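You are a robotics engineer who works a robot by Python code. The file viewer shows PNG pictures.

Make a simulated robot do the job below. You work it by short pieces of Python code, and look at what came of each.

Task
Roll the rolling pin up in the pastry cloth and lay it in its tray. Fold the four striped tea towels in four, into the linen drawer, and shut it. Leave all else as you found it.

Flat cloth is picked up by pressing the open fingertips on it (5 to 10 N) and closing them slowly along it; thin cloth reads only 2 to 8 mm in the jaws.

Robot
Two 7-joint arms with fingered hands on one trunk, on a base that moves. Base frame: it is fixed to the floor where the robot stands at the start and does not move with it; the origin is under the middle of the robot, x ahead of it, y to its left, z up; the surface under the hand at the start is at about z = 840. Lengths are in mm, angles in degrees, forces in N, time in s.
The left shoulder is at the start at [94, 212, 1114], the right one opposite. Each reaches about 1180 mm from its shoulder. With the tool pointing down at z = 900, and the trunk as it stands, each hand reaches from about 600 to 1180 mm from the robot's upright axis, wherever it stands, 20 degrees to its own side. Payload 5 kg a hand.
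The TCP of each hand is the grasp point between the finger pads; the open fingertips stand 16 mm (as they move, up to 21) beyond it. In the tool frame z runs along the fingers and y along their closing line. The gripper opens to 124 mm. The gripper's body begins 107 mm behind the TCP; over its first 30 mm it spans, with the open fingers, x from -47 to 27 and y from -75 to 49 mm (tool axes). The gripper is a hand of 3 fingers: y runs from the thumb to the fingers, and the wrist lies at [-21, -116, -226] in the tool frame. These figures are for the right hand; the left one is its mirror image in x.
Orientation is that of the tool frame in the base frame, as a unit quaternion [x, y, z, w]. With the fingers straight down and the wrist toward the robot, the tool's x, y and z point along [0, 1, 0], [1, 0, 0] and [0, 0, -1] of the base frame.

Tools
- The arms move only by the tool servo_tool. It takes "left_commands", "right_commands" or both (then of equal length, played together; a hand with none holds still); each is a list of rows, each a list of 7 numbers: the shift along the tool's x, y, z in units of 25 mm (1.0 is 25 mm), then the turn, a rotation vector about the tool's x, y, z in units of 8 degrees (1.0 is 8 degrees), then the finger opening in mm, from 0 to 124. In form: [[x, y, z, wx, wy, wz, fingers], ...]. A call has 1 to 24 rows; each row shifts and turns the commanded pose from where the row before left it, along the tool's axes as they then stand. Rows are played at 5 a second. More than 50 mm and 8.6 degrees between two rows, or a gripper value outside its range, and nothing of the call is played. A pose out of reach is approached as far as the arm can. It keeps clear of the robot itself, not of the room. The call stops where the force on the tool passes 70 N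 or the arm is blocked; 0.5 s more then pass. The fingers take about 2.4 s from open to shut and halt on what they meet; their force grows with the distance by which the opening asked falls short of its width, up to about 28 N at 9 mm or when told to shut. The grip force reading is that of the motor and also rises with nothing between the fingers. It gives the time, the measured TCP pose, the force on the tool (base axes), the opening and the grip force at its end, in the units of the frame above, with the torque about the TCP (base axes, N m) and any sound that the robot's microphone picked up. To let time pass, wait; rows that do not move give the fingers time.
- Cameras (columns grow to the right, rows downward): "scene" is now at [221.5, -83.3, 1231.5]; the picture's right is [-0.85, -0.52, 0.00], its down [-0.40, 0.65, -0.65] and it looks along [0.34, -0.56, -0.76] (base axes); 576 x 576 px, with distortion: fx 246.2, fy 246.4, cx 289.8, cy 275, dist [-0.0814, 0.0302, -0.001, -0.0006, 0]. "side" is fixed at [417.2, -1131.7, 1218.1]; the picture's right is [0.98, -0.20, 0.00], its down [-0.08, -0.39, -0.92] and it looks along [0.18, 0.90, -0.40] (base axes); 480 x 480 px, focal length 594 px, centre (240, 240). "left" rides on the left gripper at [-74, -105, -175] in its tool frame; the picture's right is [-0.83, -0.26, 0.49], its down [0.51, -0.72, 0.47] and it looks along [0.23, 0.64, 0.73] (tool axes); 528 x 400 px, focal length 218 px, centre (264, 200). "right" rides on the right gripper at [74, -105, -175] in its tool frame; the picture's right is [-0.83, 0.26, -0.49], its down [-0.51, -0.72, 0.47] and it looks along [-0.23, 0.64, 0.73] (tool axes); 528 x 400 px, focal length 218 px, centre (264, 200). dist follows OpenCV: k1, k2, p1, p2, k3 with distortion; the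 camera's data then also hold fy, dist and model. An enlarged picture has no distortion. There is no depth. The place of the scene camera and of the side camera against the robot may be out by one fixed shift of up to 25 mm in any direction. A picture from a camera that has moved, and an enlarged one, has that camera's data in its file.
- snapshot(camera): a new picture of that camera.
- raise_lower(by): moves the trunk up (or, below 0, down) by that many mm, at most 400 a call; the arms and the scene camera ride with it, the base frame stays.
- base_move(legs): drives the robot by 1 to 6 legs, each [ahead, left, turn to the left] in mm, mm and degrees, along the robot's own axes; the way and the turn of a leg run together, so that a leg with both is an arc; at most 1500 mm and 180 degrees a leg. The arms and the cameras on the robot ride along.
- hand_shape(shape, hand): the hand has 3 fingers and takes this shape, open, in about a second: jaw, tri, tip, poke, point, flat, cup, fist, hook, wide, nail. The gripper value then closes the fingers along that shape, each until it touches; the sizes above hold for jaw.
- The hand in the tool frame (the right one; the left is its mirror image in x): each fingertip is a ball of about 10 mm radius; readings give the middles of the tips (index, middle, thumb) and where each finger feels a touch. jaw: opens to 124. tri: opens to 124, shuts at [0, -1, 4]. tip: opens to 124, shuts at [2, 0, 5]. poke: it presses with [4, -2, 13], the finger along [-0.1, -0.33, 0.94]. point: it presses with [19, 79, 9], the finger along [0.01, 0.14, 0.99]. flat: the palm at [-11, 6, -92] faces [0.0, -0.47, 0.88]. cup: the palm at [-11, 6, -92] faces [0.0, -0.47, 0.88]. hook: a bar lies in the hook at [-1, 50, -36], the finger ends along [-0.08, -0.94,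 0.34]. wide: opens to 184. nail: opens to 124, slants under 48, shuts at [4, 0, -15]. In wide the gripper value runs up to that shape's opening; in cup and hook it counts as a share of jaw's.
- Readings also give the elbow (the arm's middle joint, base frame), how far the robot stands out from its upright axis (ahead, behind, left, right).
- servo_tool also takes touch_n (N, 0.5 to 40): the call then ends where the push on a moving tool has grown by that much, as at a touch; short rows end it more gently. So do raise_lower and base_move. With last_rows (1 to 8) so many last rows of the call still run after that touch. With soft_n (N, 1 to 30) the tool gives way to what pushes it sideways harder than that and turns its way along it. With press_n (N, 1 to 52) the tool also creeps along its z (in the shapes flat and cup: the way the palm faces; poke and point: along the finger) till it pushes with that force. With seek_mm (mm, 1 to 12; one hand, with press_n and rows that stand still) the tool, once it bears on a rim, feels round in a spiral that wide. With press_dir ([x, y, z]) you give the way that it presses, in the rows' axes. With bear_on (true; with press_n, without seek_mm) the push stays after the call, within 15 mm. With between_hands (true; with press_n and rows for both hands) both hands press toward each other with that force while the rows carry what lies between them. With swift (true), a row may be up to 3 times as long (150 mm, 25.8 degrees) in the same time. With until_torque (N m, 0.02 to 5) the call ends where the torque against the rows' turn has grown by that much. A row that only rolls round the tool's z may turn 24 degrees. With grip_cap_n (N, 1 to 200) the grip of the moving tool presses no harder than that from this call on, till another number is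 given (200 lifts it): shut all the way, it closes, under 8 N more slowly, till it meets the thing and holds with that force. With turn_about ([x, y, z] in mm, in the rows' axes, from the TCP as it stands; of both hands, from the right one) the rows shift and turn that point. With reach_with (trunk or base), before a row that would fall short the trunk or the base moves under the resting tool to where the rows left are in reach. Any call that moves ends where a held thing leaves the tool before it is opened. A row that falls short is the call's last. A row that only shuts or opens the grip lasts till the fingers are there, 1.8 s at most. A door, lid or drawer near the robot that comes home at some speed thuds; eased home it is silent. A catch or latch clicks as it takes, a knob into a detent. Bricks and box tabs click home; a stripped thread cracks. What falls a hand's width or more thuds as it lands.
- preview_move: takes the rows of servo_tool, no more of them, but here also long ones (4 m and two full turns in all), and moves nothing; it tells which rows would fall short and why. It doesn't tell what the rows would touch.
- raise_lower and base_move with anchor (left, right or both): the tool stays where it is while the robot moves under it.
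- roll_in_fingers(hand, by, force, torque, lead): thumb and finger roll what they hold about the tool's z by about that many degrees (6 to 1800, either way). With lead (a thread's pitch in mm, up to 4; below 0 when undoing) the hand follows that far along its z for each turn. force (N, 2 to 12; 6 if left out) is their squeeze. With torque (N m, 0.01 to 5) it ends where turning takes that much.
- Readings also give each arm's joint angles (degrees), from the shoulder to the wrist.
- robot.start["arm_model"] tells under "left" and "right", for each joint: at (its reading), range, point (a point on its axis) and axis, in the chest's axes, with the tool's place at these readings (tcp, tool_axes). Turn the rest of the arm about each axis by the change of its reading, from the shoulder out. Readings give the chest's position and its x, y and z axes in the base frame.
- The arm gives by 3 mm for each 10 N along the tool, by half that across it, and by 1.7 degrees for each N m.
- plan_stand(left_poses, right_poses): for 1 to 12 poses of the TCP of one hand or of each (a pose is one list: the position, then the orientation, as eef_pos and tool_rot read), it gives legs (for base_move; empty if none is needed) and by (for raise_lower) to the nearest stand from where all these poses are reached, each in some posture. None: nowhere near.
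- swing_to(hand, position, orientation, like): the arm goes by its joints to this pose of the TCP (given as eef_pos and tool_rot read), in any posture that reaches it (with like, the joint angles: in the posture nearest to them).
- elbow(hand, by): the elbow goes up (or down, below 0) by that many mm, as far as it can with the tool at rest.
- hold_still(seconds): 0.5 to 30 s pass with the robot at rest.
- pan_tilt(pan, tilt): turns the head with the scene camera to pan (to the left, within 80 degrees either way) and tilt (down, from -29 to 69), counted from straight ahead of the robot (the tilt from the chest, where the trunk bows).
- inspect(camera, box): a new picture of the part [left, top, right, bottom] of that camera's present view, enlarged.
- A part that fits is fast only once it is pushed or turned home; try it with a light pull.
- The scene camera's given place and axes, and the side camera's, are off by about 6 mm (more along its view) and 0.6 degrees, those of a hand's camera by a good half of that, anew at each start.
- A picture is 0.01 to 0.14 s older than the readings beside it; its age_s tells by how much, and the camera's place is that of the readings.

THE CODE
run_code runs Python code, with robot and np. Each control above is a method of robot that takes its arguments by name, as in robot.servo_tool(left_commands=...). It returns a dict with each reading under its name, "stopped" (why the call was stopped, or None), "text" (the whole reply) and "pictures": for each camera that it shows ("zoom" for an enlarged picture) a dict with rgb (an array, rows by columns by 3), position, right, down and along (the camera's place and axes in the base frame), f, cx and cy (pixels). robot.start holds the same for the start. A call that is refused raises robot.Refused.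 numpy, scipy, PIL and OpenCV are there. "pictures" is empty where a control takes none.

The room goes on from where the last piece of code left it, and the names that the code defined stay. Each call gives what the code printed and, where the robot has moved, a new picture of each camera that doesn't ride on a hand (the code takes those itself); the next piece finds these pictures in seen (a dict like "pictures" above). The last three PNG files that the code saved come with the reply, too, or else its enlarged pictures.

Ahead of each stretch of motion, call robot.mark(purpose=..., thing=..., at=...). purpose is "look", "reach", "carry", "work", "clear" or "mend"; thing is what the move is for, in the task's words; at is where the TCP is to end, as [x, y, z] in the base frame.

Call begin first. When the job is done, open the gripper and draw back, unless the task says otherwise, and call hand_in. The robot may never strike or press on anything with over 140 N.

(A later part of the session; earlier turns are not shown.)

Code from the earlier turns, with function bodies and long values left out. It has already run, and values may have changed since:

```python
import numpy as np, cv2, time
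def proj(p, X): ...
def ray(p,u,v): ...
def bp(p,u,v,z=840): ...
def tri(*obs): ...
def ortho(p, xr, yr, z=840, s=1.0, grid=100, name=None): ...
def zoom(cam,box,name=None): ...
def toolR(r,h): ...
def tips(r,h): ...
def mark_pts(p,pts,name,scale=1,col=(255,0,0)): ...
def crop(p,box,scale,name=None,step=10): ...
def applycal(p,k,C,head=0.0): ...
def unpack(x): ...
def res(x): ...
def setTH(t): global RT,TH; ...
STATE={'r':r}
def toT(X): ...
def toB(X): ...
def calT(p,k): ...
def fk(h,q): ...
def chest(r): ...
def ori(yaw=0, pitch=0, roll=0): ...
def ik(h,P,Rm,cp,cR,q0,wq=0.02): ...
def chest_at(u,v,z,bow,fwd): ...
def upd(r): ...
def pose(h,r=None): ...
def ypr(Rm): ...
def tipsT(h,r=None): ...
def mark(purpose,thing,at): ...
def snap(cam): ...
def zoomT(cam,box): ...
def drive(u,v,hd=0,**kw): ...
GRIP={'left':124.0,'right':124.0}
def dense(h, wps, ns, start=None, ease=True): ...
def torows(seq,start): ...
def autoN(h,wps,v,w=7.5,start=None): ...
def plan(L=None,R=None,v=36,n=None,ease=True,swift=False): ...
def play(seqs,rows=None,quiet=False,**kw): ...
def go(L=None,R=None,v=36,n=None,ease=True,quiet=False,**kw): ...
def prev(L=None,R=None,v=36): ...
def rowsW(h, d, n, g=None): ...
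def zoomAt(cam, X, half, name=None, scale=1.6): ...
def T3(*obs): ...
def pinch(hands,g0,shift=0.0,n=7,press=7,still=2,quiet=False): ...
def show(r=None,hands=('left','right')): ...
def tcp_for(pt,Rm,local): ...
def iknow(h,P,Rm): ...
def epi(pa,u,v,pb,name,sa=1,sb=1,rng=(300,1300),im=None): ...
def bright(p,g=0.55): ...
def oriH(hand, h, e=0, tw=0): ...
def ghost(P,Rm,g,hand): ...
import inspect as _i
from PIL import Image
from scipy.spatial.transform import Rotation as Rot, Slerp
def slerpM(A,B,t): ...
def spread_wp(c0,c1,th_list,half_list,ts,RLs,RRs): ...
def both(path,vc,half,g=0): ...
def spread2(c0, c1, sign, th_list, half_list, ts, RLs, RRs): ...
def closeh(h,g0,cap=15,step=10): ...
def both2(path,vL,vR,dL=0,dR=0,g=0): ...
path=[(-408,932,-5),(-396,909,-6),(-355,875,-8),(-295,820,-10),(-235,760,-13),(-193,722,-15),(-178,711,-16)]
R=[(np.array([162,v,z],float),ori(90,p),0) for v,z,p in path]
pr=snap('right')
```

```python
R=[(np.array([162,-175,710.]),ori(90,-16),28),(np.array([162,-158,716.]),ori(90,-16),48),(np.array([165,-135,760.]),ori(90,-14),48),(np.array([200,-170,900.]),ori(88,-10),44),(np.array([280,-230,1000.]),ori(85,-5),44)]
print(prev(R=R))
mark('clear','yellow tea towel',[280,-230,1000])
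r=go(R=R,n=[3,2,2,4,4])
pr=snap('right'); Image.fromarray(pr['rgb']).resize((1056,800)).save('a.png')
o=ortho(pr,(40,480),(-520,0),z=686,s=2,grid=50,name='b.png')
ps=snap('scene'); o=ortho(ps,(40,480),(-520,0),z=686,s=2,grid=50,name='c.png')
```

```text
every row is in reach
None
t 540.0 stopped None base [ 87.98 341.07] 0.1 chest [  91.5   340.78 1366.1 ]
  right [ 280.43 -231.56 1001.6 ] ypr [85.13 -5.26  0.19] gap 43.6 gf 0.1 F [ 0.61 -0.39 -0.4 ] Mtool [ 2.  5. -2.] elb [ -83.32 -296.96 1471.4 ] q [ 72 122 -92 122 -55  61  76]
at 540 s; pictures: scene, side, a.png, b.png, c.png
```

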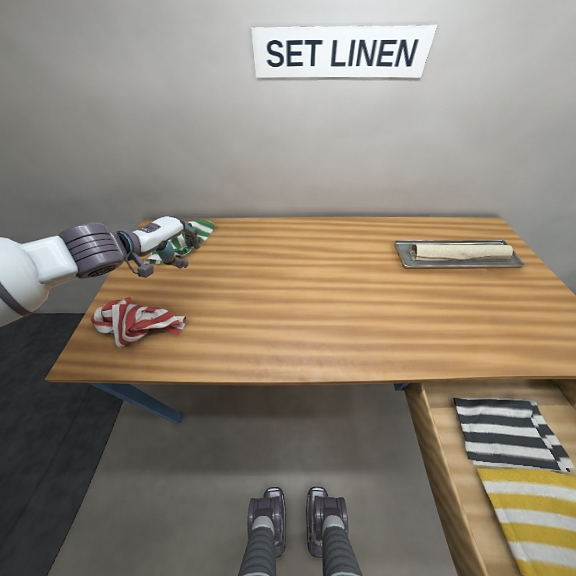

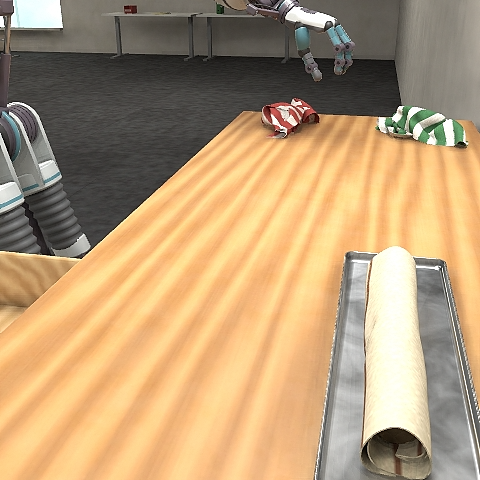

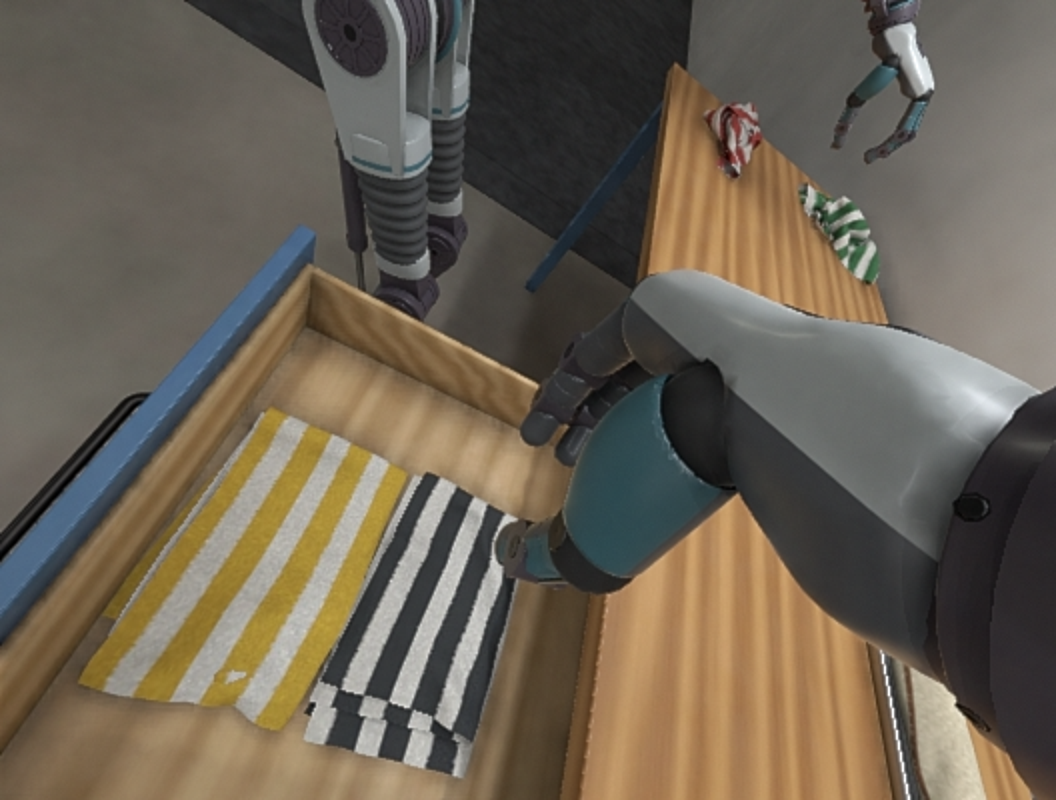

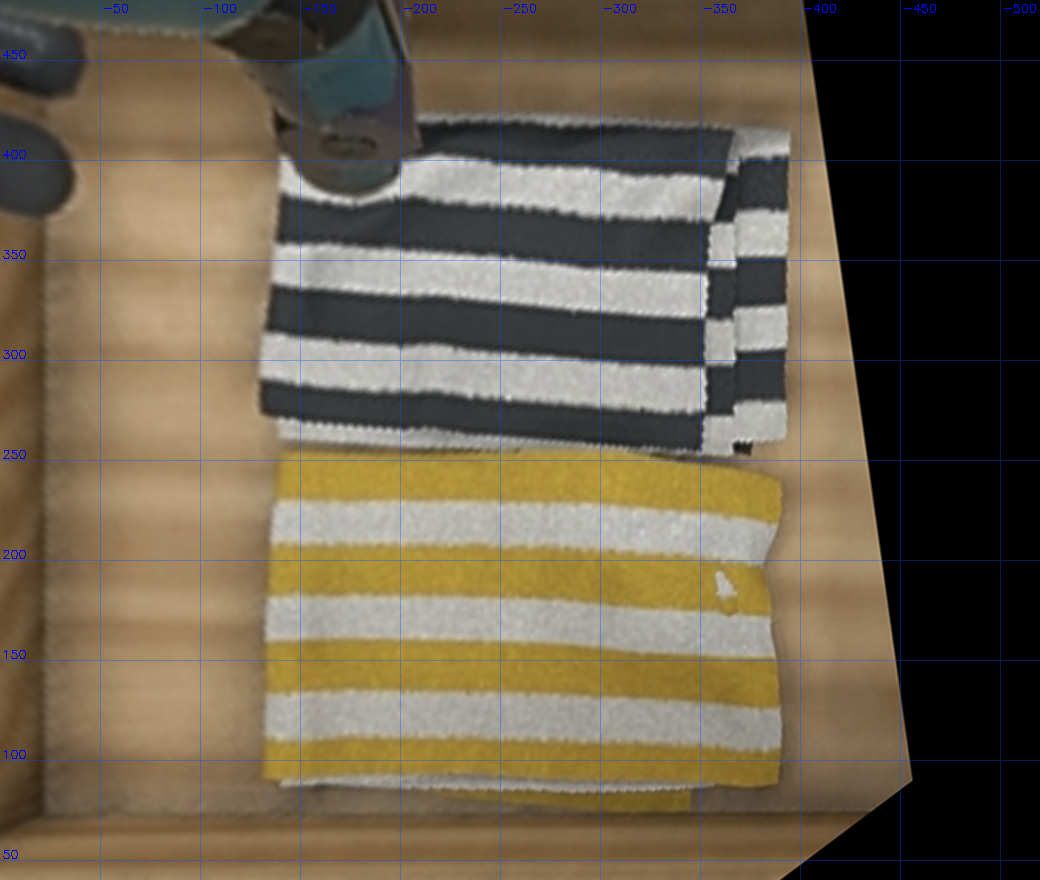

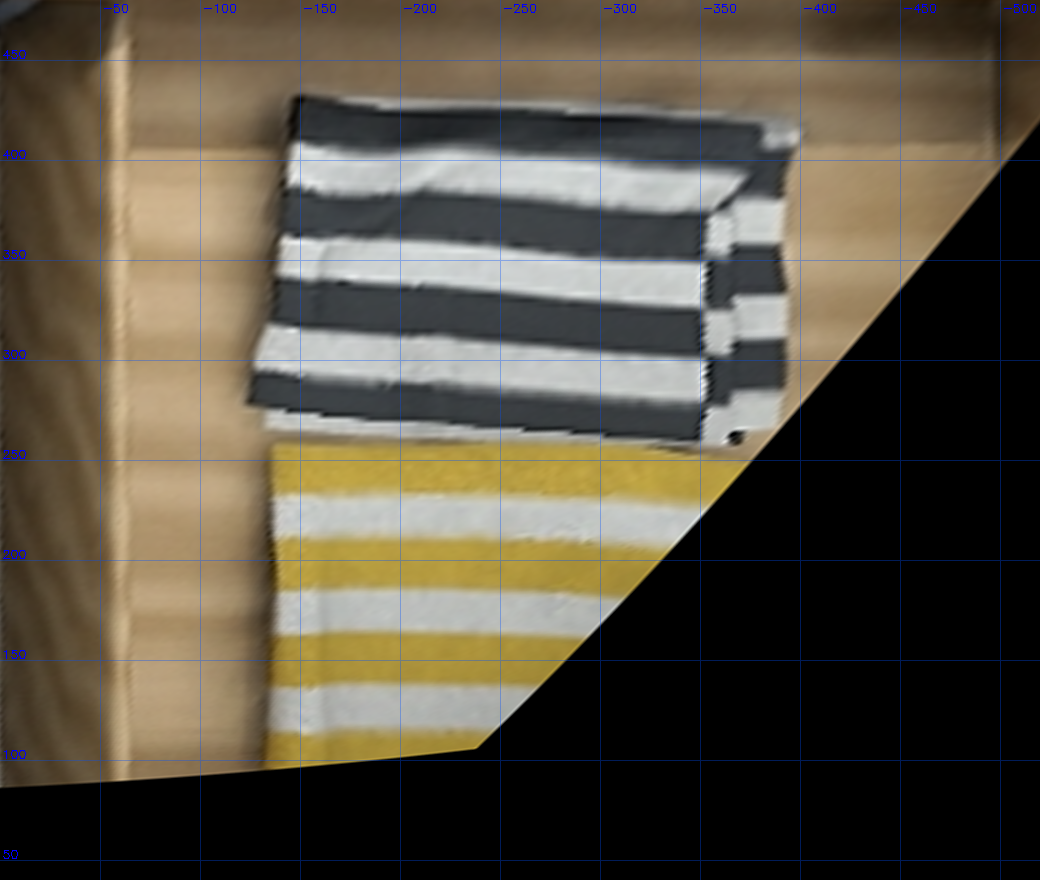

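```python
z1=zoomAt('scene',np.array([630,830,860.]),190,name='a.png')
z3=zoomAt('side',np.array([630,800,870.]),130,name='c.png')
o=ortho(z1,(500,800),(650,1030),z=845,s=2.6,grid=50,name='b.png')
```

```text
at 540 s; pictures: a.png, c.png, b.png
```

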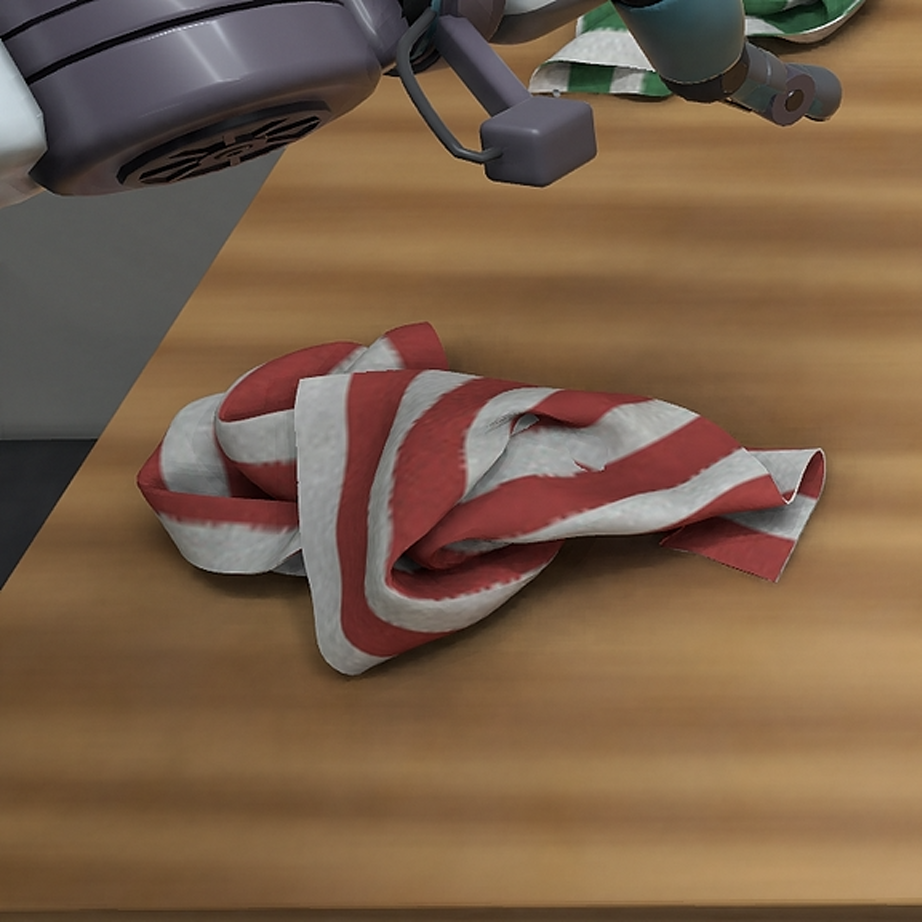

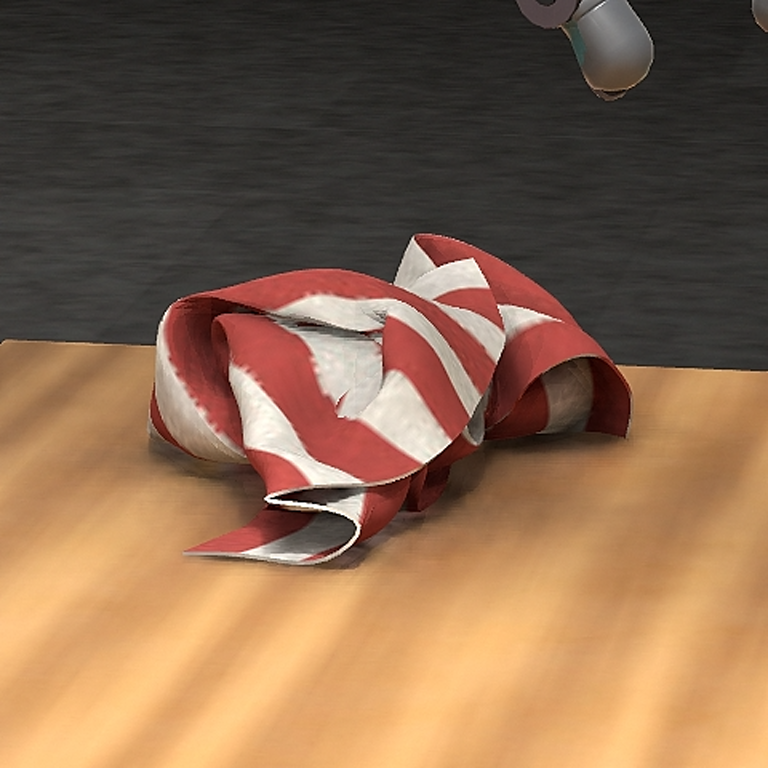

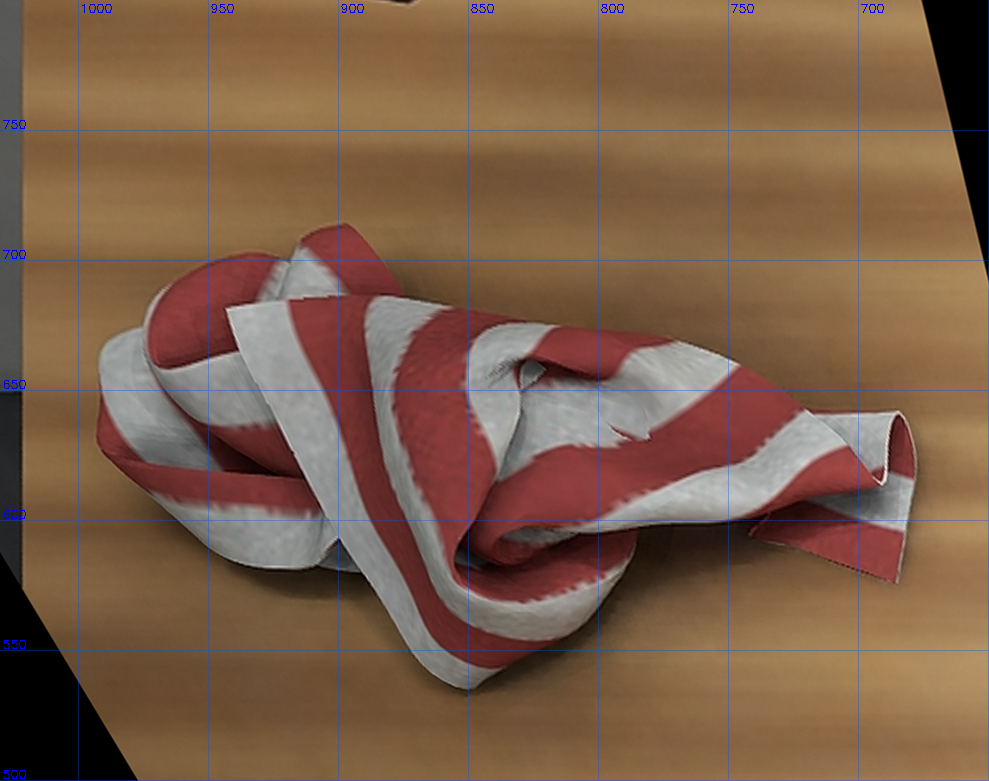

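```python
print('W',T3((z1,1.6,299,380),(z3,1.6,473,259)))
print('W 1/2',T3((z1,1.6,352,374),(z3,1.6,490,289)))
print('W 2/3',T3((z1,1.6,420,370),(z3,1.6,504,331)))
print('Rc',T3((z1,1.6,777,581),(z3,1.6,184,553)))
print('Rc 1/2',T3((z1,1.6,797,540),(z3,1.6,240,556)))
print('Z fold',T3((z1,1.6,787,502),(z3,1.6,266,499)))
print('curl',T3((z1,1.6,824,460),(z3,1.6,358,530)))
print('lump peak',T3((z1,1.6,222,415),(z3,1.6,416,235)))
za=zoomAt('scene',np.array([630,880,895.]),75,name='a.png')
zb=zoomAt('side',np.array([630,880,895.]),70,name='b.png')
pl=snap('left'); Image.fromarray(pl['rgb']).resize((1056,800)).save('c.png')
```

```text
W (array([646.79, 896.65, 896.46]), array([0.5, 0.5]))
W 1/2 (array([654.86, 881.37, 888.93]), array([0.4, 0.4]))
W 2/3 (array([663.  , 859.84, 878.91]), array([0.7, 0.7]))
Rc (array([580.59, 689.38, 836.41]), array([0.1, 0.1]))
Rc 1/2 (array([599.68, 685.73, 837.33]), array([0.2, 0.2]))
Z fold (array([607.89, 685.74, 856.39]), array([0.4, 0.4]))
curl (array([636.65, 680.97, 847.46]), array([2., 2.]))
lump peak (array([624.66, 915.65, 901.54]), array([1.7, 1.7]))
at 540 s; pictures: a.png, b.png, c.png
```

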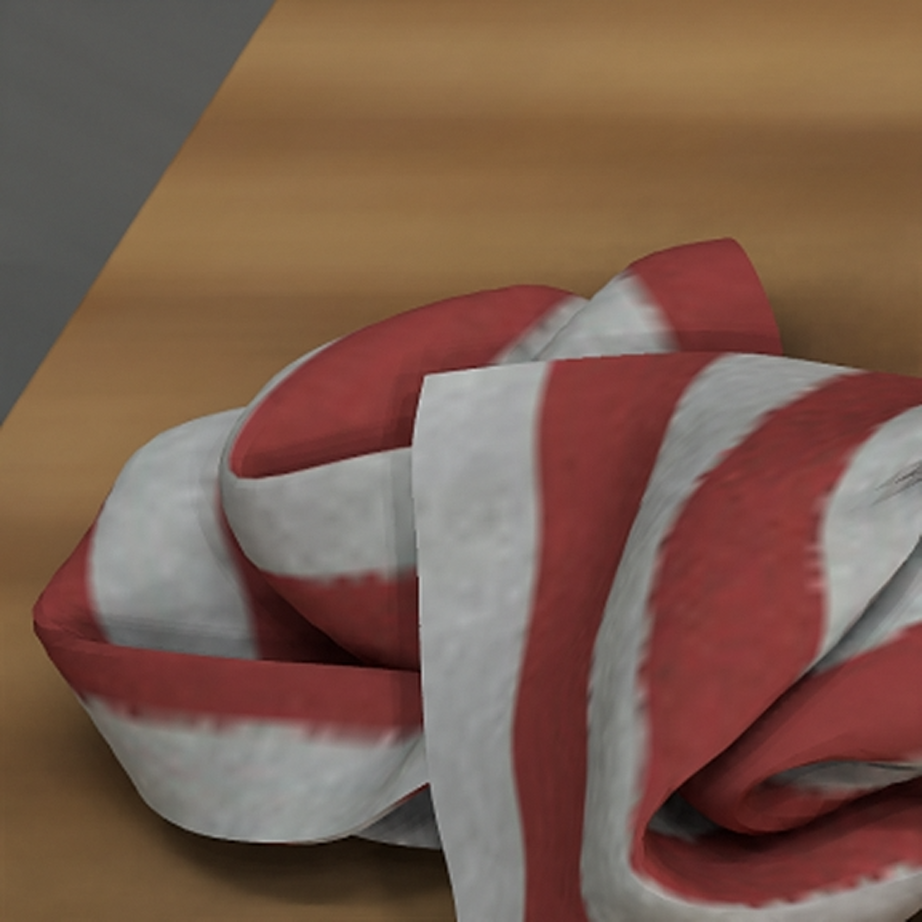

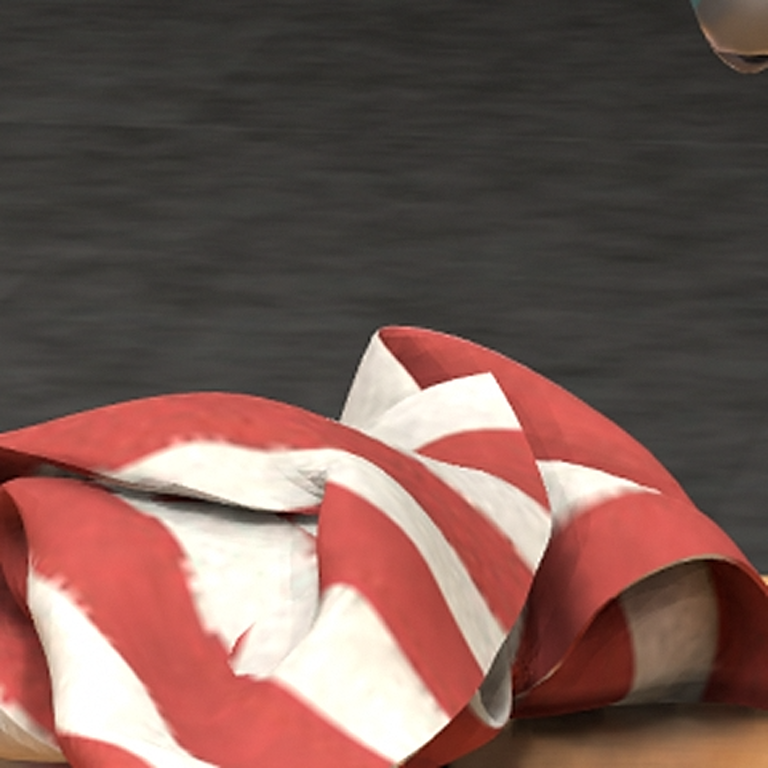

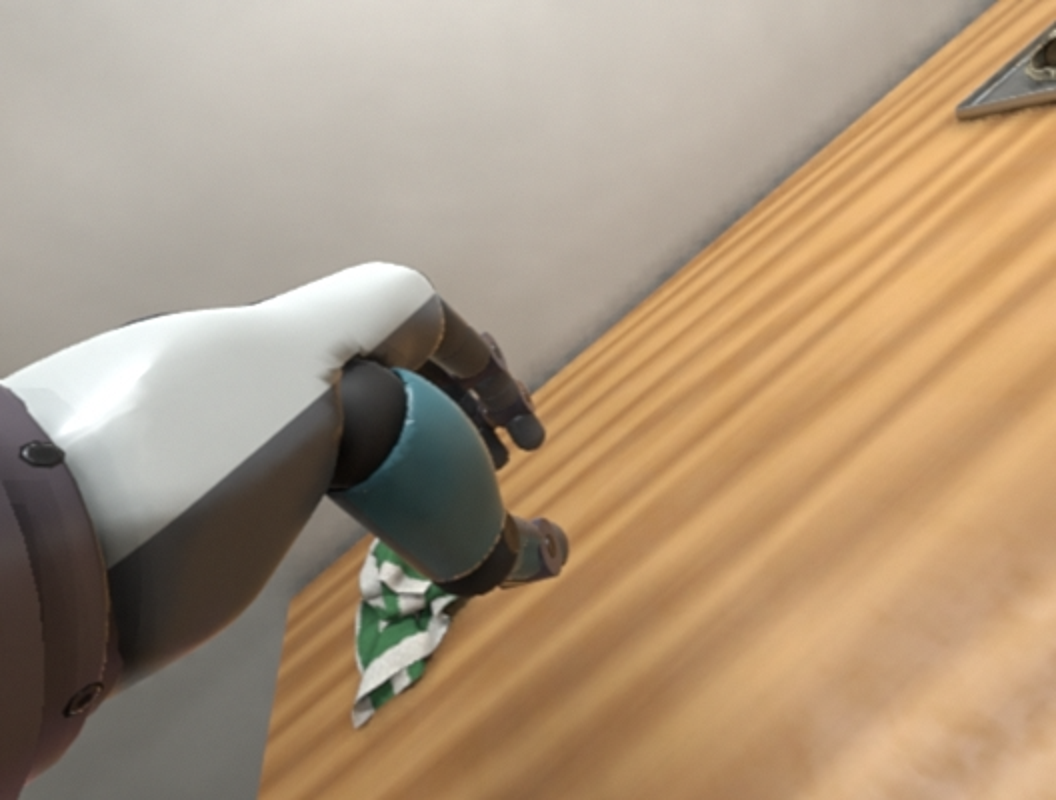

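```python
for P,Rm in [((615,712,860),ori(35,14)),((560,665,860),ori(35,14)),((560,640,860),ori(45,0)),((600,700,930),ori(35,14))]:
    iknow('right',np.array(P,float),Rm)
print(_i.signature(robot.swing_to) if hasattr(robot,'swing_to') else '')
print(toB(np.array([600,700,930.])))
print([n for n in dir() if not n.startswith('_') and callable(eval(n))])
```

```text
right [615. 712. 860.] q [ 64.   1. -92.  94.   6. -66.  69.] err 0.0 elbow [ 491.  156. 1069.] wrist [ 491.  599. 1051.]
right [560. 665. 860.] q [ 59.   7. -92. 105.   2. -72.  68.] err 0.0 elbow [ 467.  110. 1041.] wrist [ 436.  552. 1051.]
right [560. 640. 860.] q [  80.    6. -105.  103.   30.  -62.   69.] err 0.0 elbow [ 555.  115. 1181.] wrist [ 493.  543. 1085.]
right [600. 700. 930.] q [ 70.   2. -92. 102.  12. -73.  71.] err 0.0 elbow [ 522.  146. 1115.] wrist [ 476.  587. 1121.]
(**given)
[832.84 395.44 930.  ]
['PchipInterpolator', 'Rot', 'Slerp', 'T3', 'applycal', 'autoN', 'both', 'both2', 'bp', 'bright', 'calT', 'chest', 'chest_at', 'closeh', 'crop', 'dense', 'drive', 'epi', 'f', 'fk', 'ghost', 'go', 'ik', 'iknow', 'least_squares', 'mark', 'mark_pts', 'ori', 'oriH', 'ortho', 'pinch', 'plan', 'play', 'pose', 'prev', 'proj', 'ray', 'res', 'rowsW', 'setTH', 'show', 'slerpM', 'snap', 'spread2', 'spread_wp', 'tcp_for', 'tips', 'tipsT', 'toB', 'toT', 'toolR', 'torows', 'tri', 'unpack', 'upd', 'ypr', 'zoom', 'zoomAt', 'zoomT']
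at 540 s; pictures: none, as the robot has not moved
```

```python
Mtb=np.array([toB(np.array(e,float))-toB(np.zeros(3)) for e in np.eye(3)]).T
def quatB(Rm): return Rot.from_matrix(Mtb@Rm).as_quat()
print(quatB(pose('right')[1]), STATE['r']['right_tool_rot'])
def swing(h,P,Rm,like=None):
    kw=dict(hand=h,position=[float(x) for x in toB(np.array(P,float))],orientation=[float(x) for x in quatB(Rm)])
    if like is not None: kw['like']=[float(x) for x in like]
    r=upd(robot.swing_to(**kw)); show(hands=(h,)); return r
Rd=ori(33,26)
nail=np.array([594.5,698,842.])
Pd=nail-Rd@np.array([0,-40,15.])
print(Pd)
L=[(np.array([740,860,1040.]),ori(-70,15),40)]
print(prev(L=L))
mark('clear','room for the right hand',[740,860,1040])
r=go(L=L,n=[8])
mark('reach','red tea towel corner',list(Pd+np.array([-10,-8,75])))
r=swing('right',Pd+np.array([-10,-8,75]),Rd,like=[64,5,-85,100,8,-66,66])
z2=zoomAt('left',np.array([600,700,860.]),90,name='b.png')
z1=zoomAt('right',np.array([600,700,850.]),70,name='a.png')
```

```text
[ 0.25  0.97 -0.04 -0.01] [0.249, 0.967, -0.044, -0.013]
[619.14 714.   873.02]
every row is in reach
None
t 542.3 stopped None base [ 87.94 341.16] 0.1 chest [  89.24  341.19 1367.1 ]
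  left [ 737.15  858.99 1041.8 ] ypr [-69.94  14.6    0.04] gap 37.7 gf 0.1 F [ 0.38 -0.6  -0.1 ] Mtool [-3.  3.  1.] elb [ 261.28 1001.89 1296.  ] q [ 73  74 -69  76 136 -68 -83]
t 549.7 stopped None base [ 87.94 341.16] 0.1 chest [  91.38  341.05 1366.2 ]
  right [610.09 705.76 947.9 ] ypr [32.73 26.16  0.05] gap 43.6 gf 0.1 F [ 0.22 -0.01 -0.4 ] Mtool [1. 1. 2.] elb [ 500.56  136.5  1080.8 ] q [ 66   4 -92 105  -5 -72  75]
at 550 s; pictures: scene, side, b.png, a.png
```

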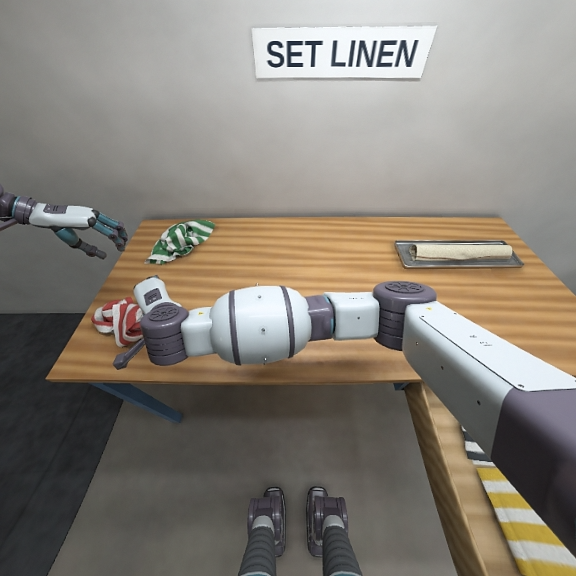

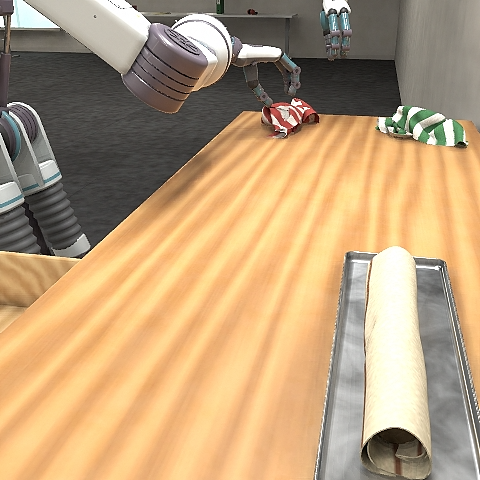

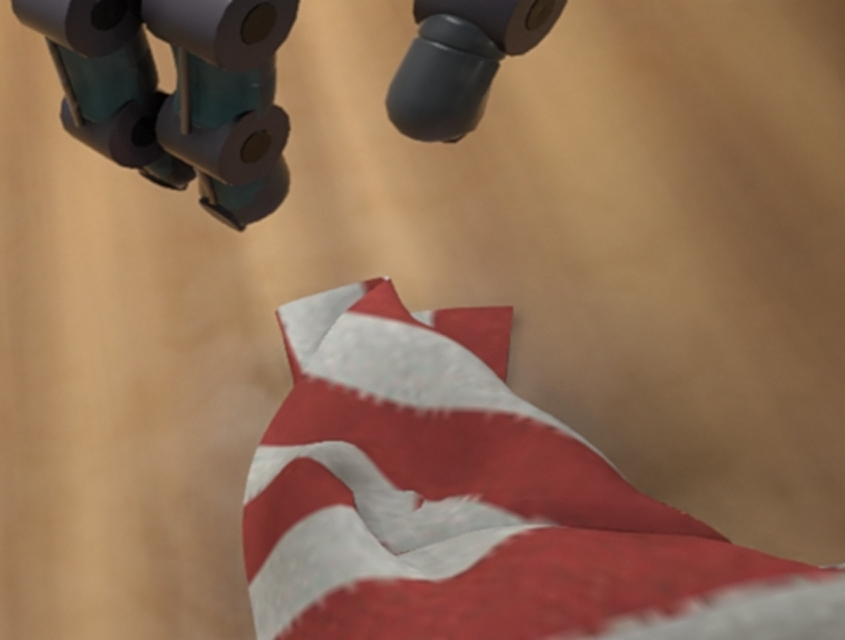

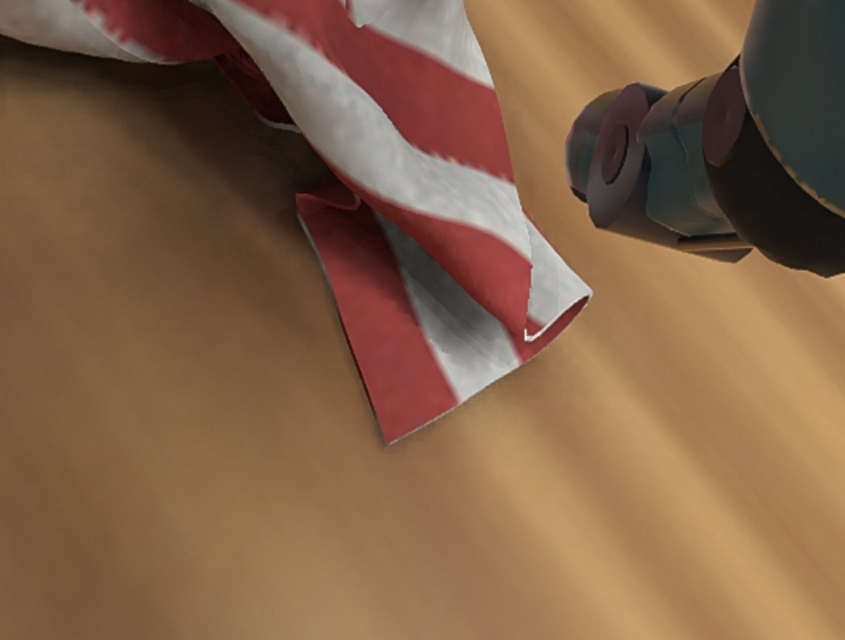

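```python
for nm,p in [('tip',(387,445)),('1/2',(458,403)),('2/3',(522,362)),('long',(320,262)),('long end',(298,212))]:
    print(nm,bp(z1,p[0]/1.6,p[1]/1.6,842))
print(T3((z1,1.6,387,445),(z2,1.6,513,307)), T3((z1,1.6,526,341),(z2,1.6,386,279)))
print(STATE['r']['right_fingertips'])
```

```text
tip [581.38 687.02 842.  ]
1/2 [600.94 683.45 842.  ]
2/3 [621.71 680.27 842.  ]
long [594.7  726.13 842.  ]
long end [598.05 738.69 842.  ]
(array([578.63, 687.54, 844.24]), array([1.1, 1.1])) (array([605.82, 682.58, 862.94]), array([0.8, 0.8]))
[[8.8, 30.8, 4.4], [-16.3, 30.9, 5.1], [-0.3, -31.9, 3.8]]
at 550 s; pictures: none, as the robot has not moved
```

```python
nail=np.array([594.0,696,842.])
Pd=nail-Rd@np.array([0,-37,15.5])
mark('reach','red tea towel corner',list(Pd))
r=go(R=[(Pd+np.array([-4,-3,25]),Rd,44),(Pd+np.array([0,0,3]),Rd,44)],n=[3,3])
dn=Rd.T@np.array([0,0,-1.])
d=90*np.array([np.cos(np.radians(220)),np.sin(np.radians(220)),0])
mark('work','red tea towel corner',list(Pd+d))
dl=Rd.T@d/25
w=np.array([0.5,1,1.2,1.2,1.2,1.2,1.2,1,0.5]); w=w/w.sum()
rows=[[0,0,0,0,0,0,44.0]]*3+[[float(dl[0]*k),float(dl[1]*k),float(dl[2]*k),0,0,0,44.0] for k in w]
r=upd(robot.servo_tool(right_commands=rows,press_n=4,press_dir=[float(x) for x in dn])); GRIP['right']=44.0
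show(hands=('right',))
X=pose('right')[0]+np.array([10,20,-30])
z2=zoomAt('left',X,110,name='b.png')
z1=zoomAt('right',X,85,name='a.png')
z3=zoomAt('side',X,110,name='c.png')
```

```text
t 551.2 stopped None base [ 87.94 341.16] 0.1 chest [  91.29  341.01 1366.1 ]
  right [616.17 710.77 875.3 ] ypr [33.44 26.15 -0.11] gap 43.6 gf 0.1 F [ 0.88 -0.26 -0.7 ] Mtool [-2.  1. -2.] elb [ 483.23  138.53 1056.5 ] q [ 62   3 -95  98 -10 -66  78]
t 554.1 stopped None base [ 87.94 341.16] 0.1 chest [  91.11  340.93 1366.2 ]
  right [547.08 654.28 870.8 ] ypr [33.49 25.75 -0.  ] gap 44.4 gf 0.1 F [2.26 0.57 6.9 ] Mtool [9. 0. 2.] elb [ 452.17   86.6  1029.8 ] q [ 57  10 -96 110 -15 -72  77]
at 554 s; pictures: scene, side, b.png, a.png, c.png
```

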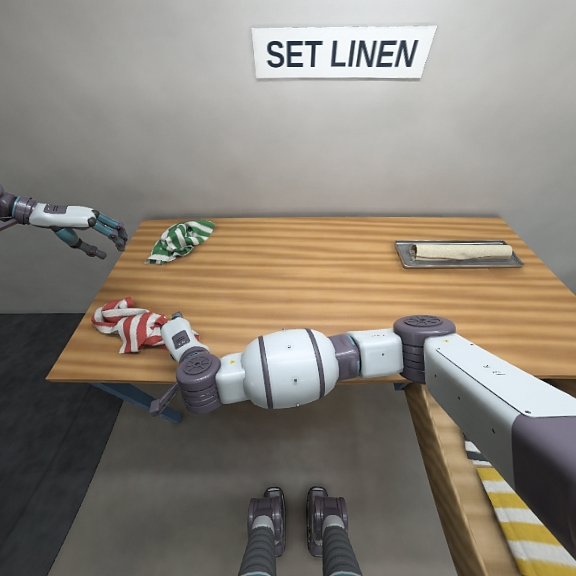

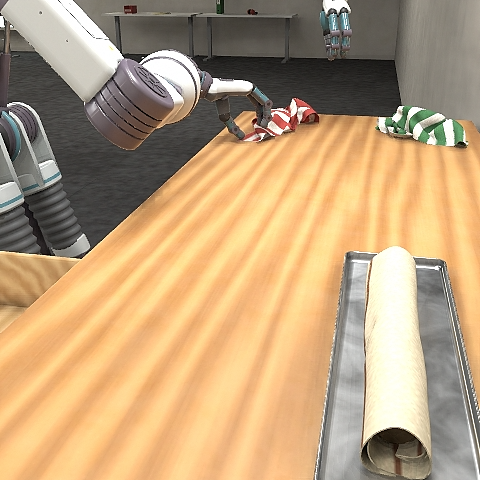

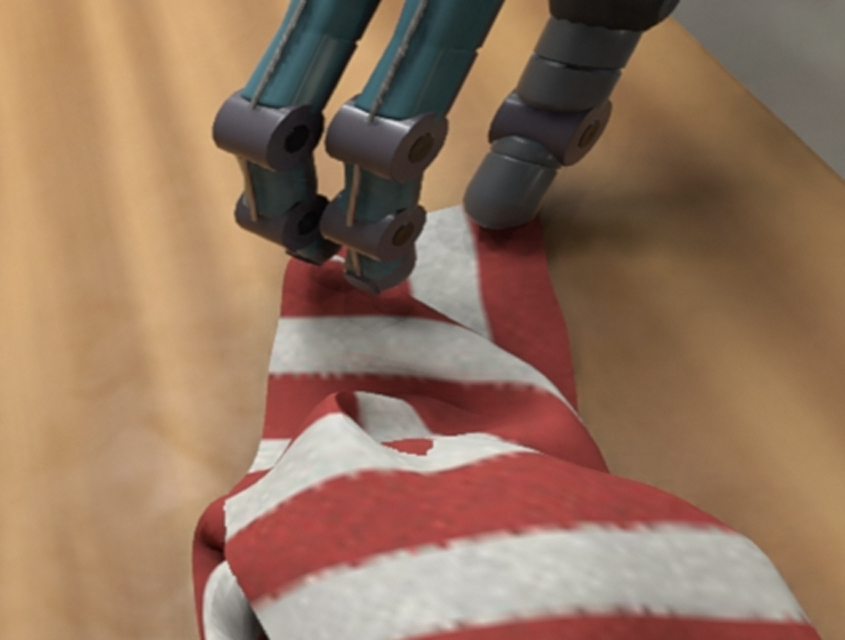

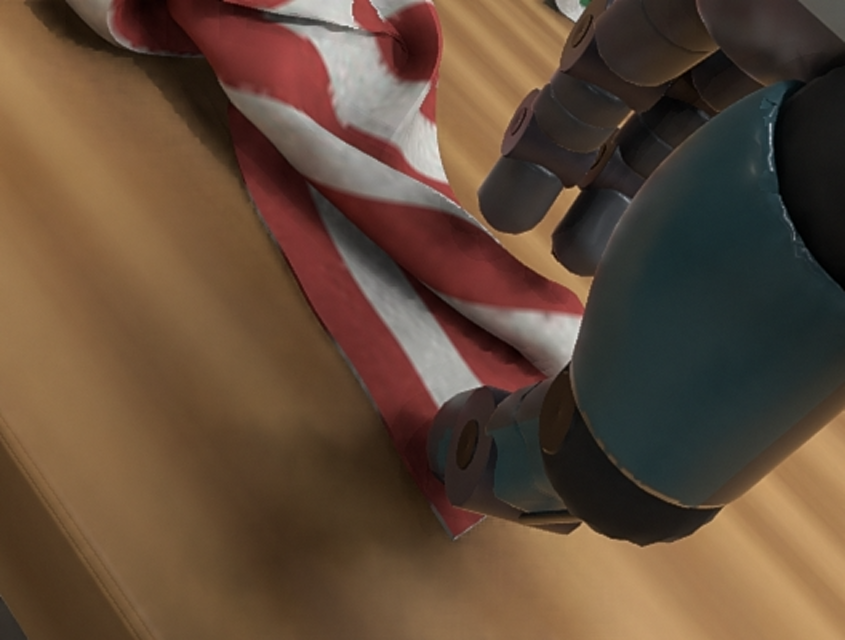

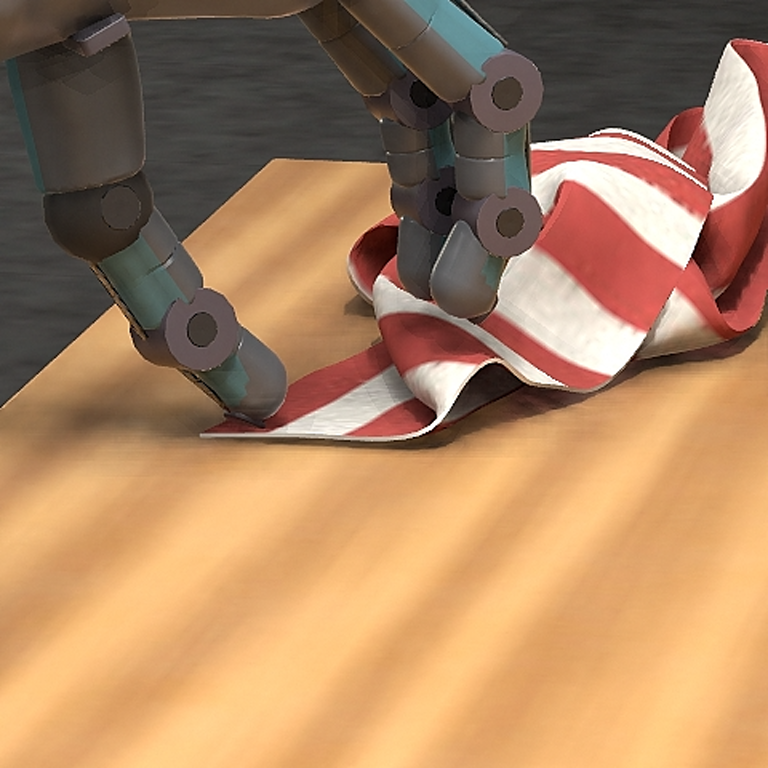

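```python
o=ortho(z1,(480,660),(590,800),z=842,s=4,grid=20,name='a.png')
o=ortho(z2,(480,660),(590,800),z=842,s=4,grid=20,name='b.png')
print(tipsT('right'))
print(T3((z1,1.6,455,540),(z3,1.6,201,435)))
print('fold',T3((z1,1.6,437,292),(z3,1.6,403,375)), T3((z1,1.6,310,183),(z3,1.6,379,312)))
```

```text
[[566.95 677.98 880.21]
 [581.13 657.27 879.63]
 [523.56 638.97 853.94]]
(array([514.6 , 627.54, 838.3 ]), array([1.6, 1.6]))
fold (array([562.23, 677.73, 845.81]), array([1.2, 1.2])) (array([546.01, 719.42, 852.4 ]), array([0.7, 0.7]))
at 554 s; pictures: a.png, b.png
```

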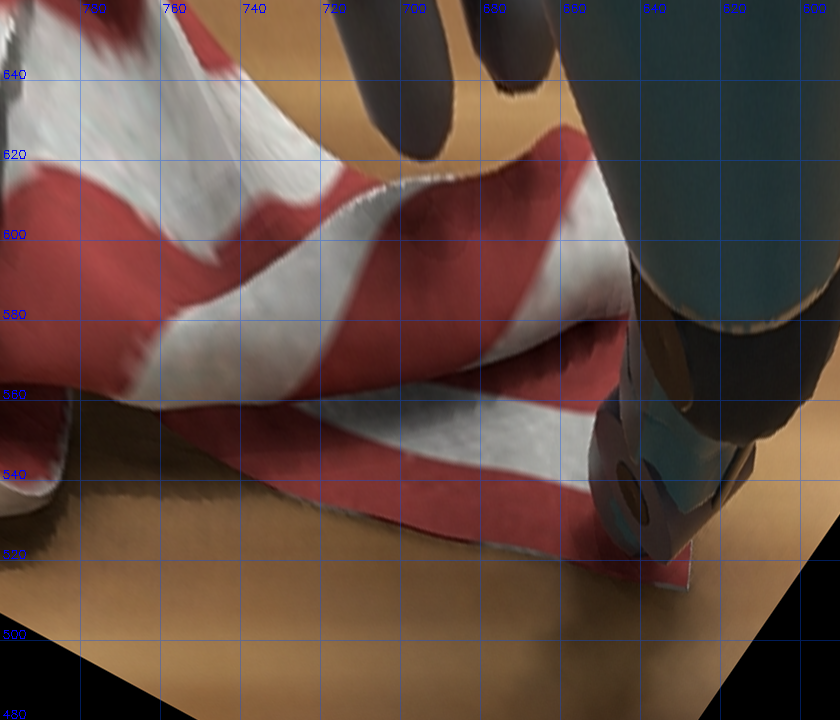

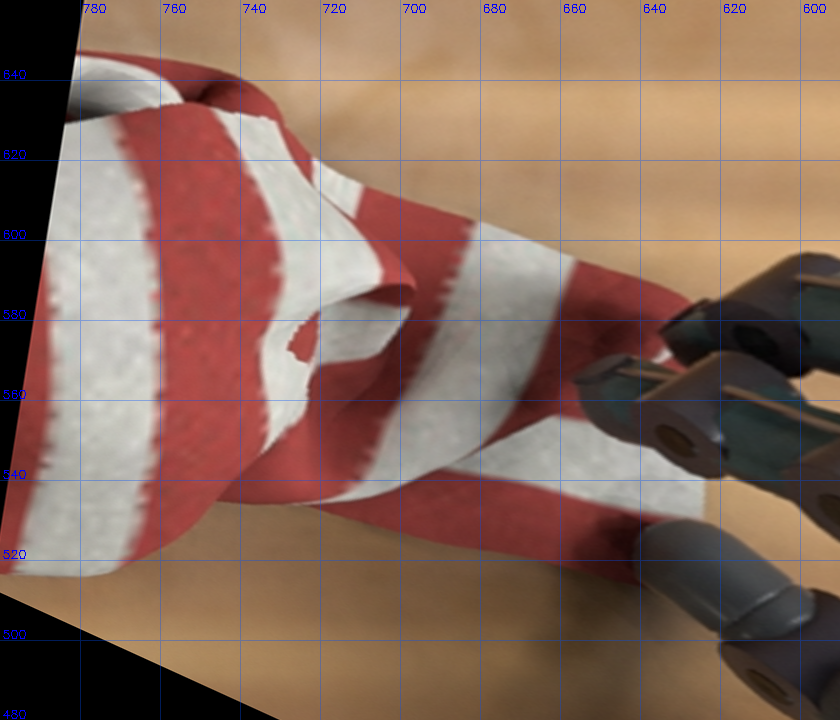

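```python
P0,R0=pose('right')
d=36*np.array([np.cos(np.radians(188)),np.sin(np.radians(188)),0])
mark('work','red tea towel corner',list(P0+d))
dl=R0.T@d/25; dn=R0.T@np.array([0,0,-1.])
w=np.array([0.7,1,1,0.7]); w=w/w.sum()
rows=[[float(dl[0]*k),float(dl[1]*k),float(dl[2]*k),0,0,0,44.0] for k in w]
r=upd(robot.servo_tool(right_commands=rows,press_n=4,press_dir=[float(x) for x in dn]))
show(hands=('right',))
X=pose('right')[0]+np.array([10,20,-30])
z2=zoomAt('left',X,110)
z1=zoomAt('right',X,85)
z3=zoomAt('side',X,110,name='c.png')
o=ortho(z1,(450,630),(590,800),z=842,s=4,grid=20,name='a.png')
o=ortho(z2,(450,630),(590,800),z=842,s=4,grid=20,name='b.png')
print(tipsT('right'))
```

```text
t 555.4 stopped None base [ 87.94 341.16] 0.1 chest [  91.15  340.84 1366.2 ]
  right [511.07 648.87 872.1 ] ypr [33.49 25.75 -0.  ] gap 44.4 gf 0.1 F [-0.38 -0.39  5.4 ] Mtool [11. -1.  2.] elb [ 437.15   83.2  1015.2 ] q [ 55  10 -97 113 -18 -75  76]
[[530.94 672.57 881.51]
 [545.12 651.85 880.93]
 [486.51 632.26 853.92]]
at 555 s; pictures: scene, side, c.png, a.png, b.png
```

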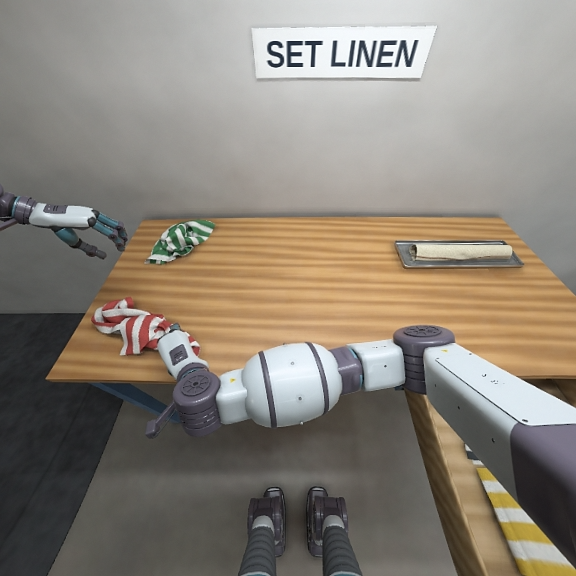

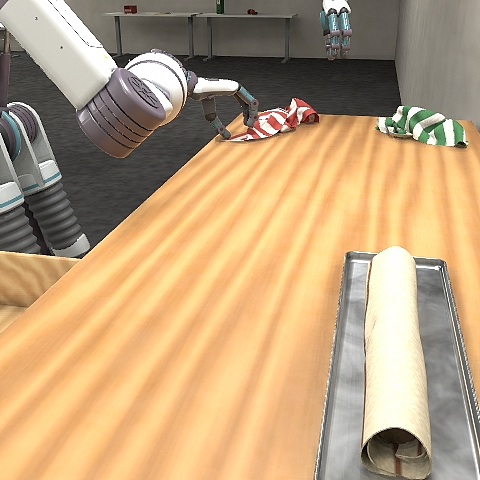

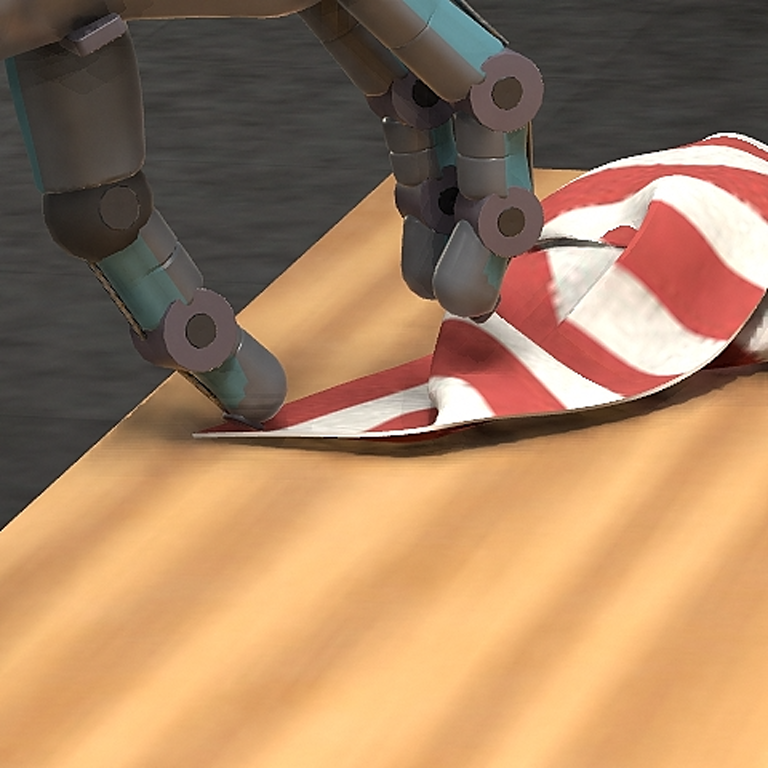

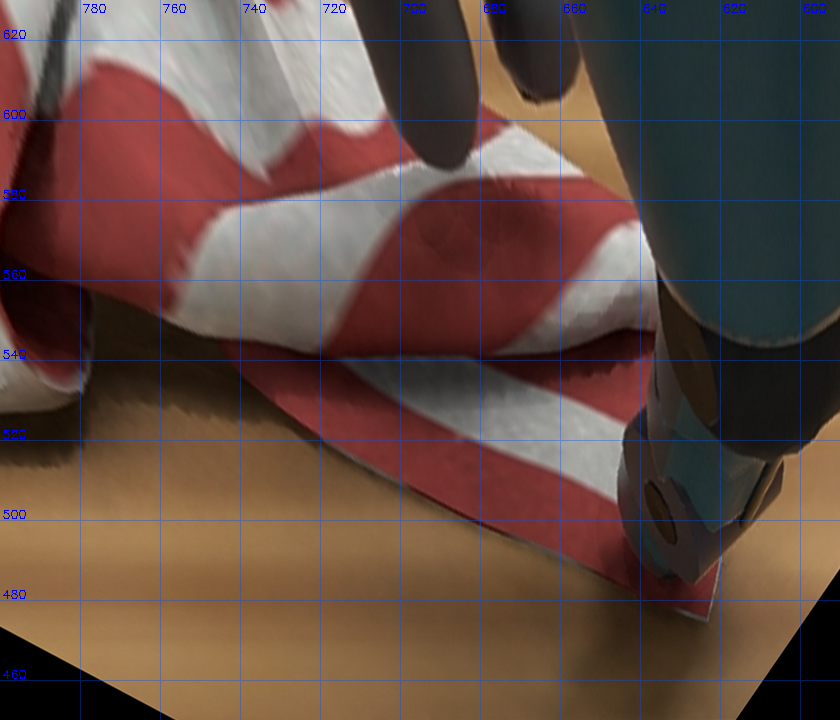

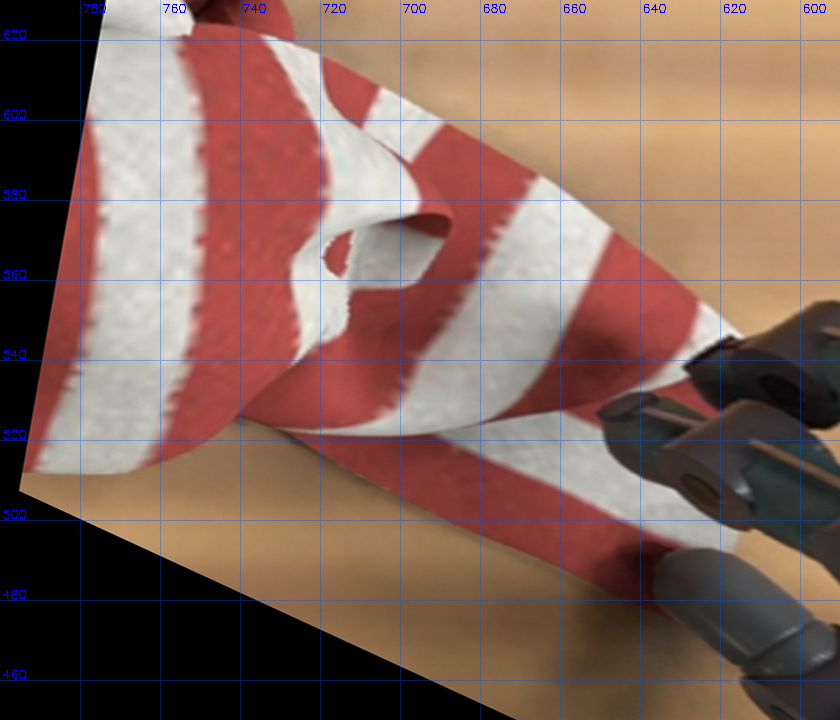

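```python
th=np.array([487.5,633.5,855.5])
wp=[]
for yaw,p,g,dz in [(41,19,42,1.5),(50,10,40,1.5),(57,1,38,0)]:
    Rm=ori(yaw,p); wp.append((th+np.array([0,0,dz])-Rm@np.array([0,-(g/2+10),3.8]),Rm,g))
print([w[0] for w in wp]); print(prev(R=wp))
mark('reach','red tea towel corner',list(wp[-1][0]))
r=go(R=wp,n=[2,2,3])
print(tipsT('right'))
X=pose('right')[0]+np.array([0,0,-10])
z2=zoomAt('left',X,70,name='b.png')
z1=zoomAt('right',X,60,name='a.png')
z3=zoomAt('side',X,70,name='c.png')
```

```text
[array([508.69, 651.92, 870.69]), array([506.07, 655.63, 865.95]), array([503.26, 657.76, 859.81])]
every row is in reach
None
t 557.3 stopped None base [ 87.94 341.16] 0.1 chest [  90.89  341.17 1366.7 ]
  right [503.88 656.4  858.9 ] ypr [56.62  0.93 -0.27] gap 38.4 gf 0.0 F [ 0.53 -0.2  -0.2 ] Mtool [-1.  1.  2.] elb [ 519.16  108.98 1110.1 ] q [ 70   7 -98 106  28 -63  53]
[[512.74 683.96 853.82]
 [533.29 671.36 854.54]
 [487.19 630.84 854.2 ]]
at 557 s; pictures: scene, side, b.png, a.png, c.png
```

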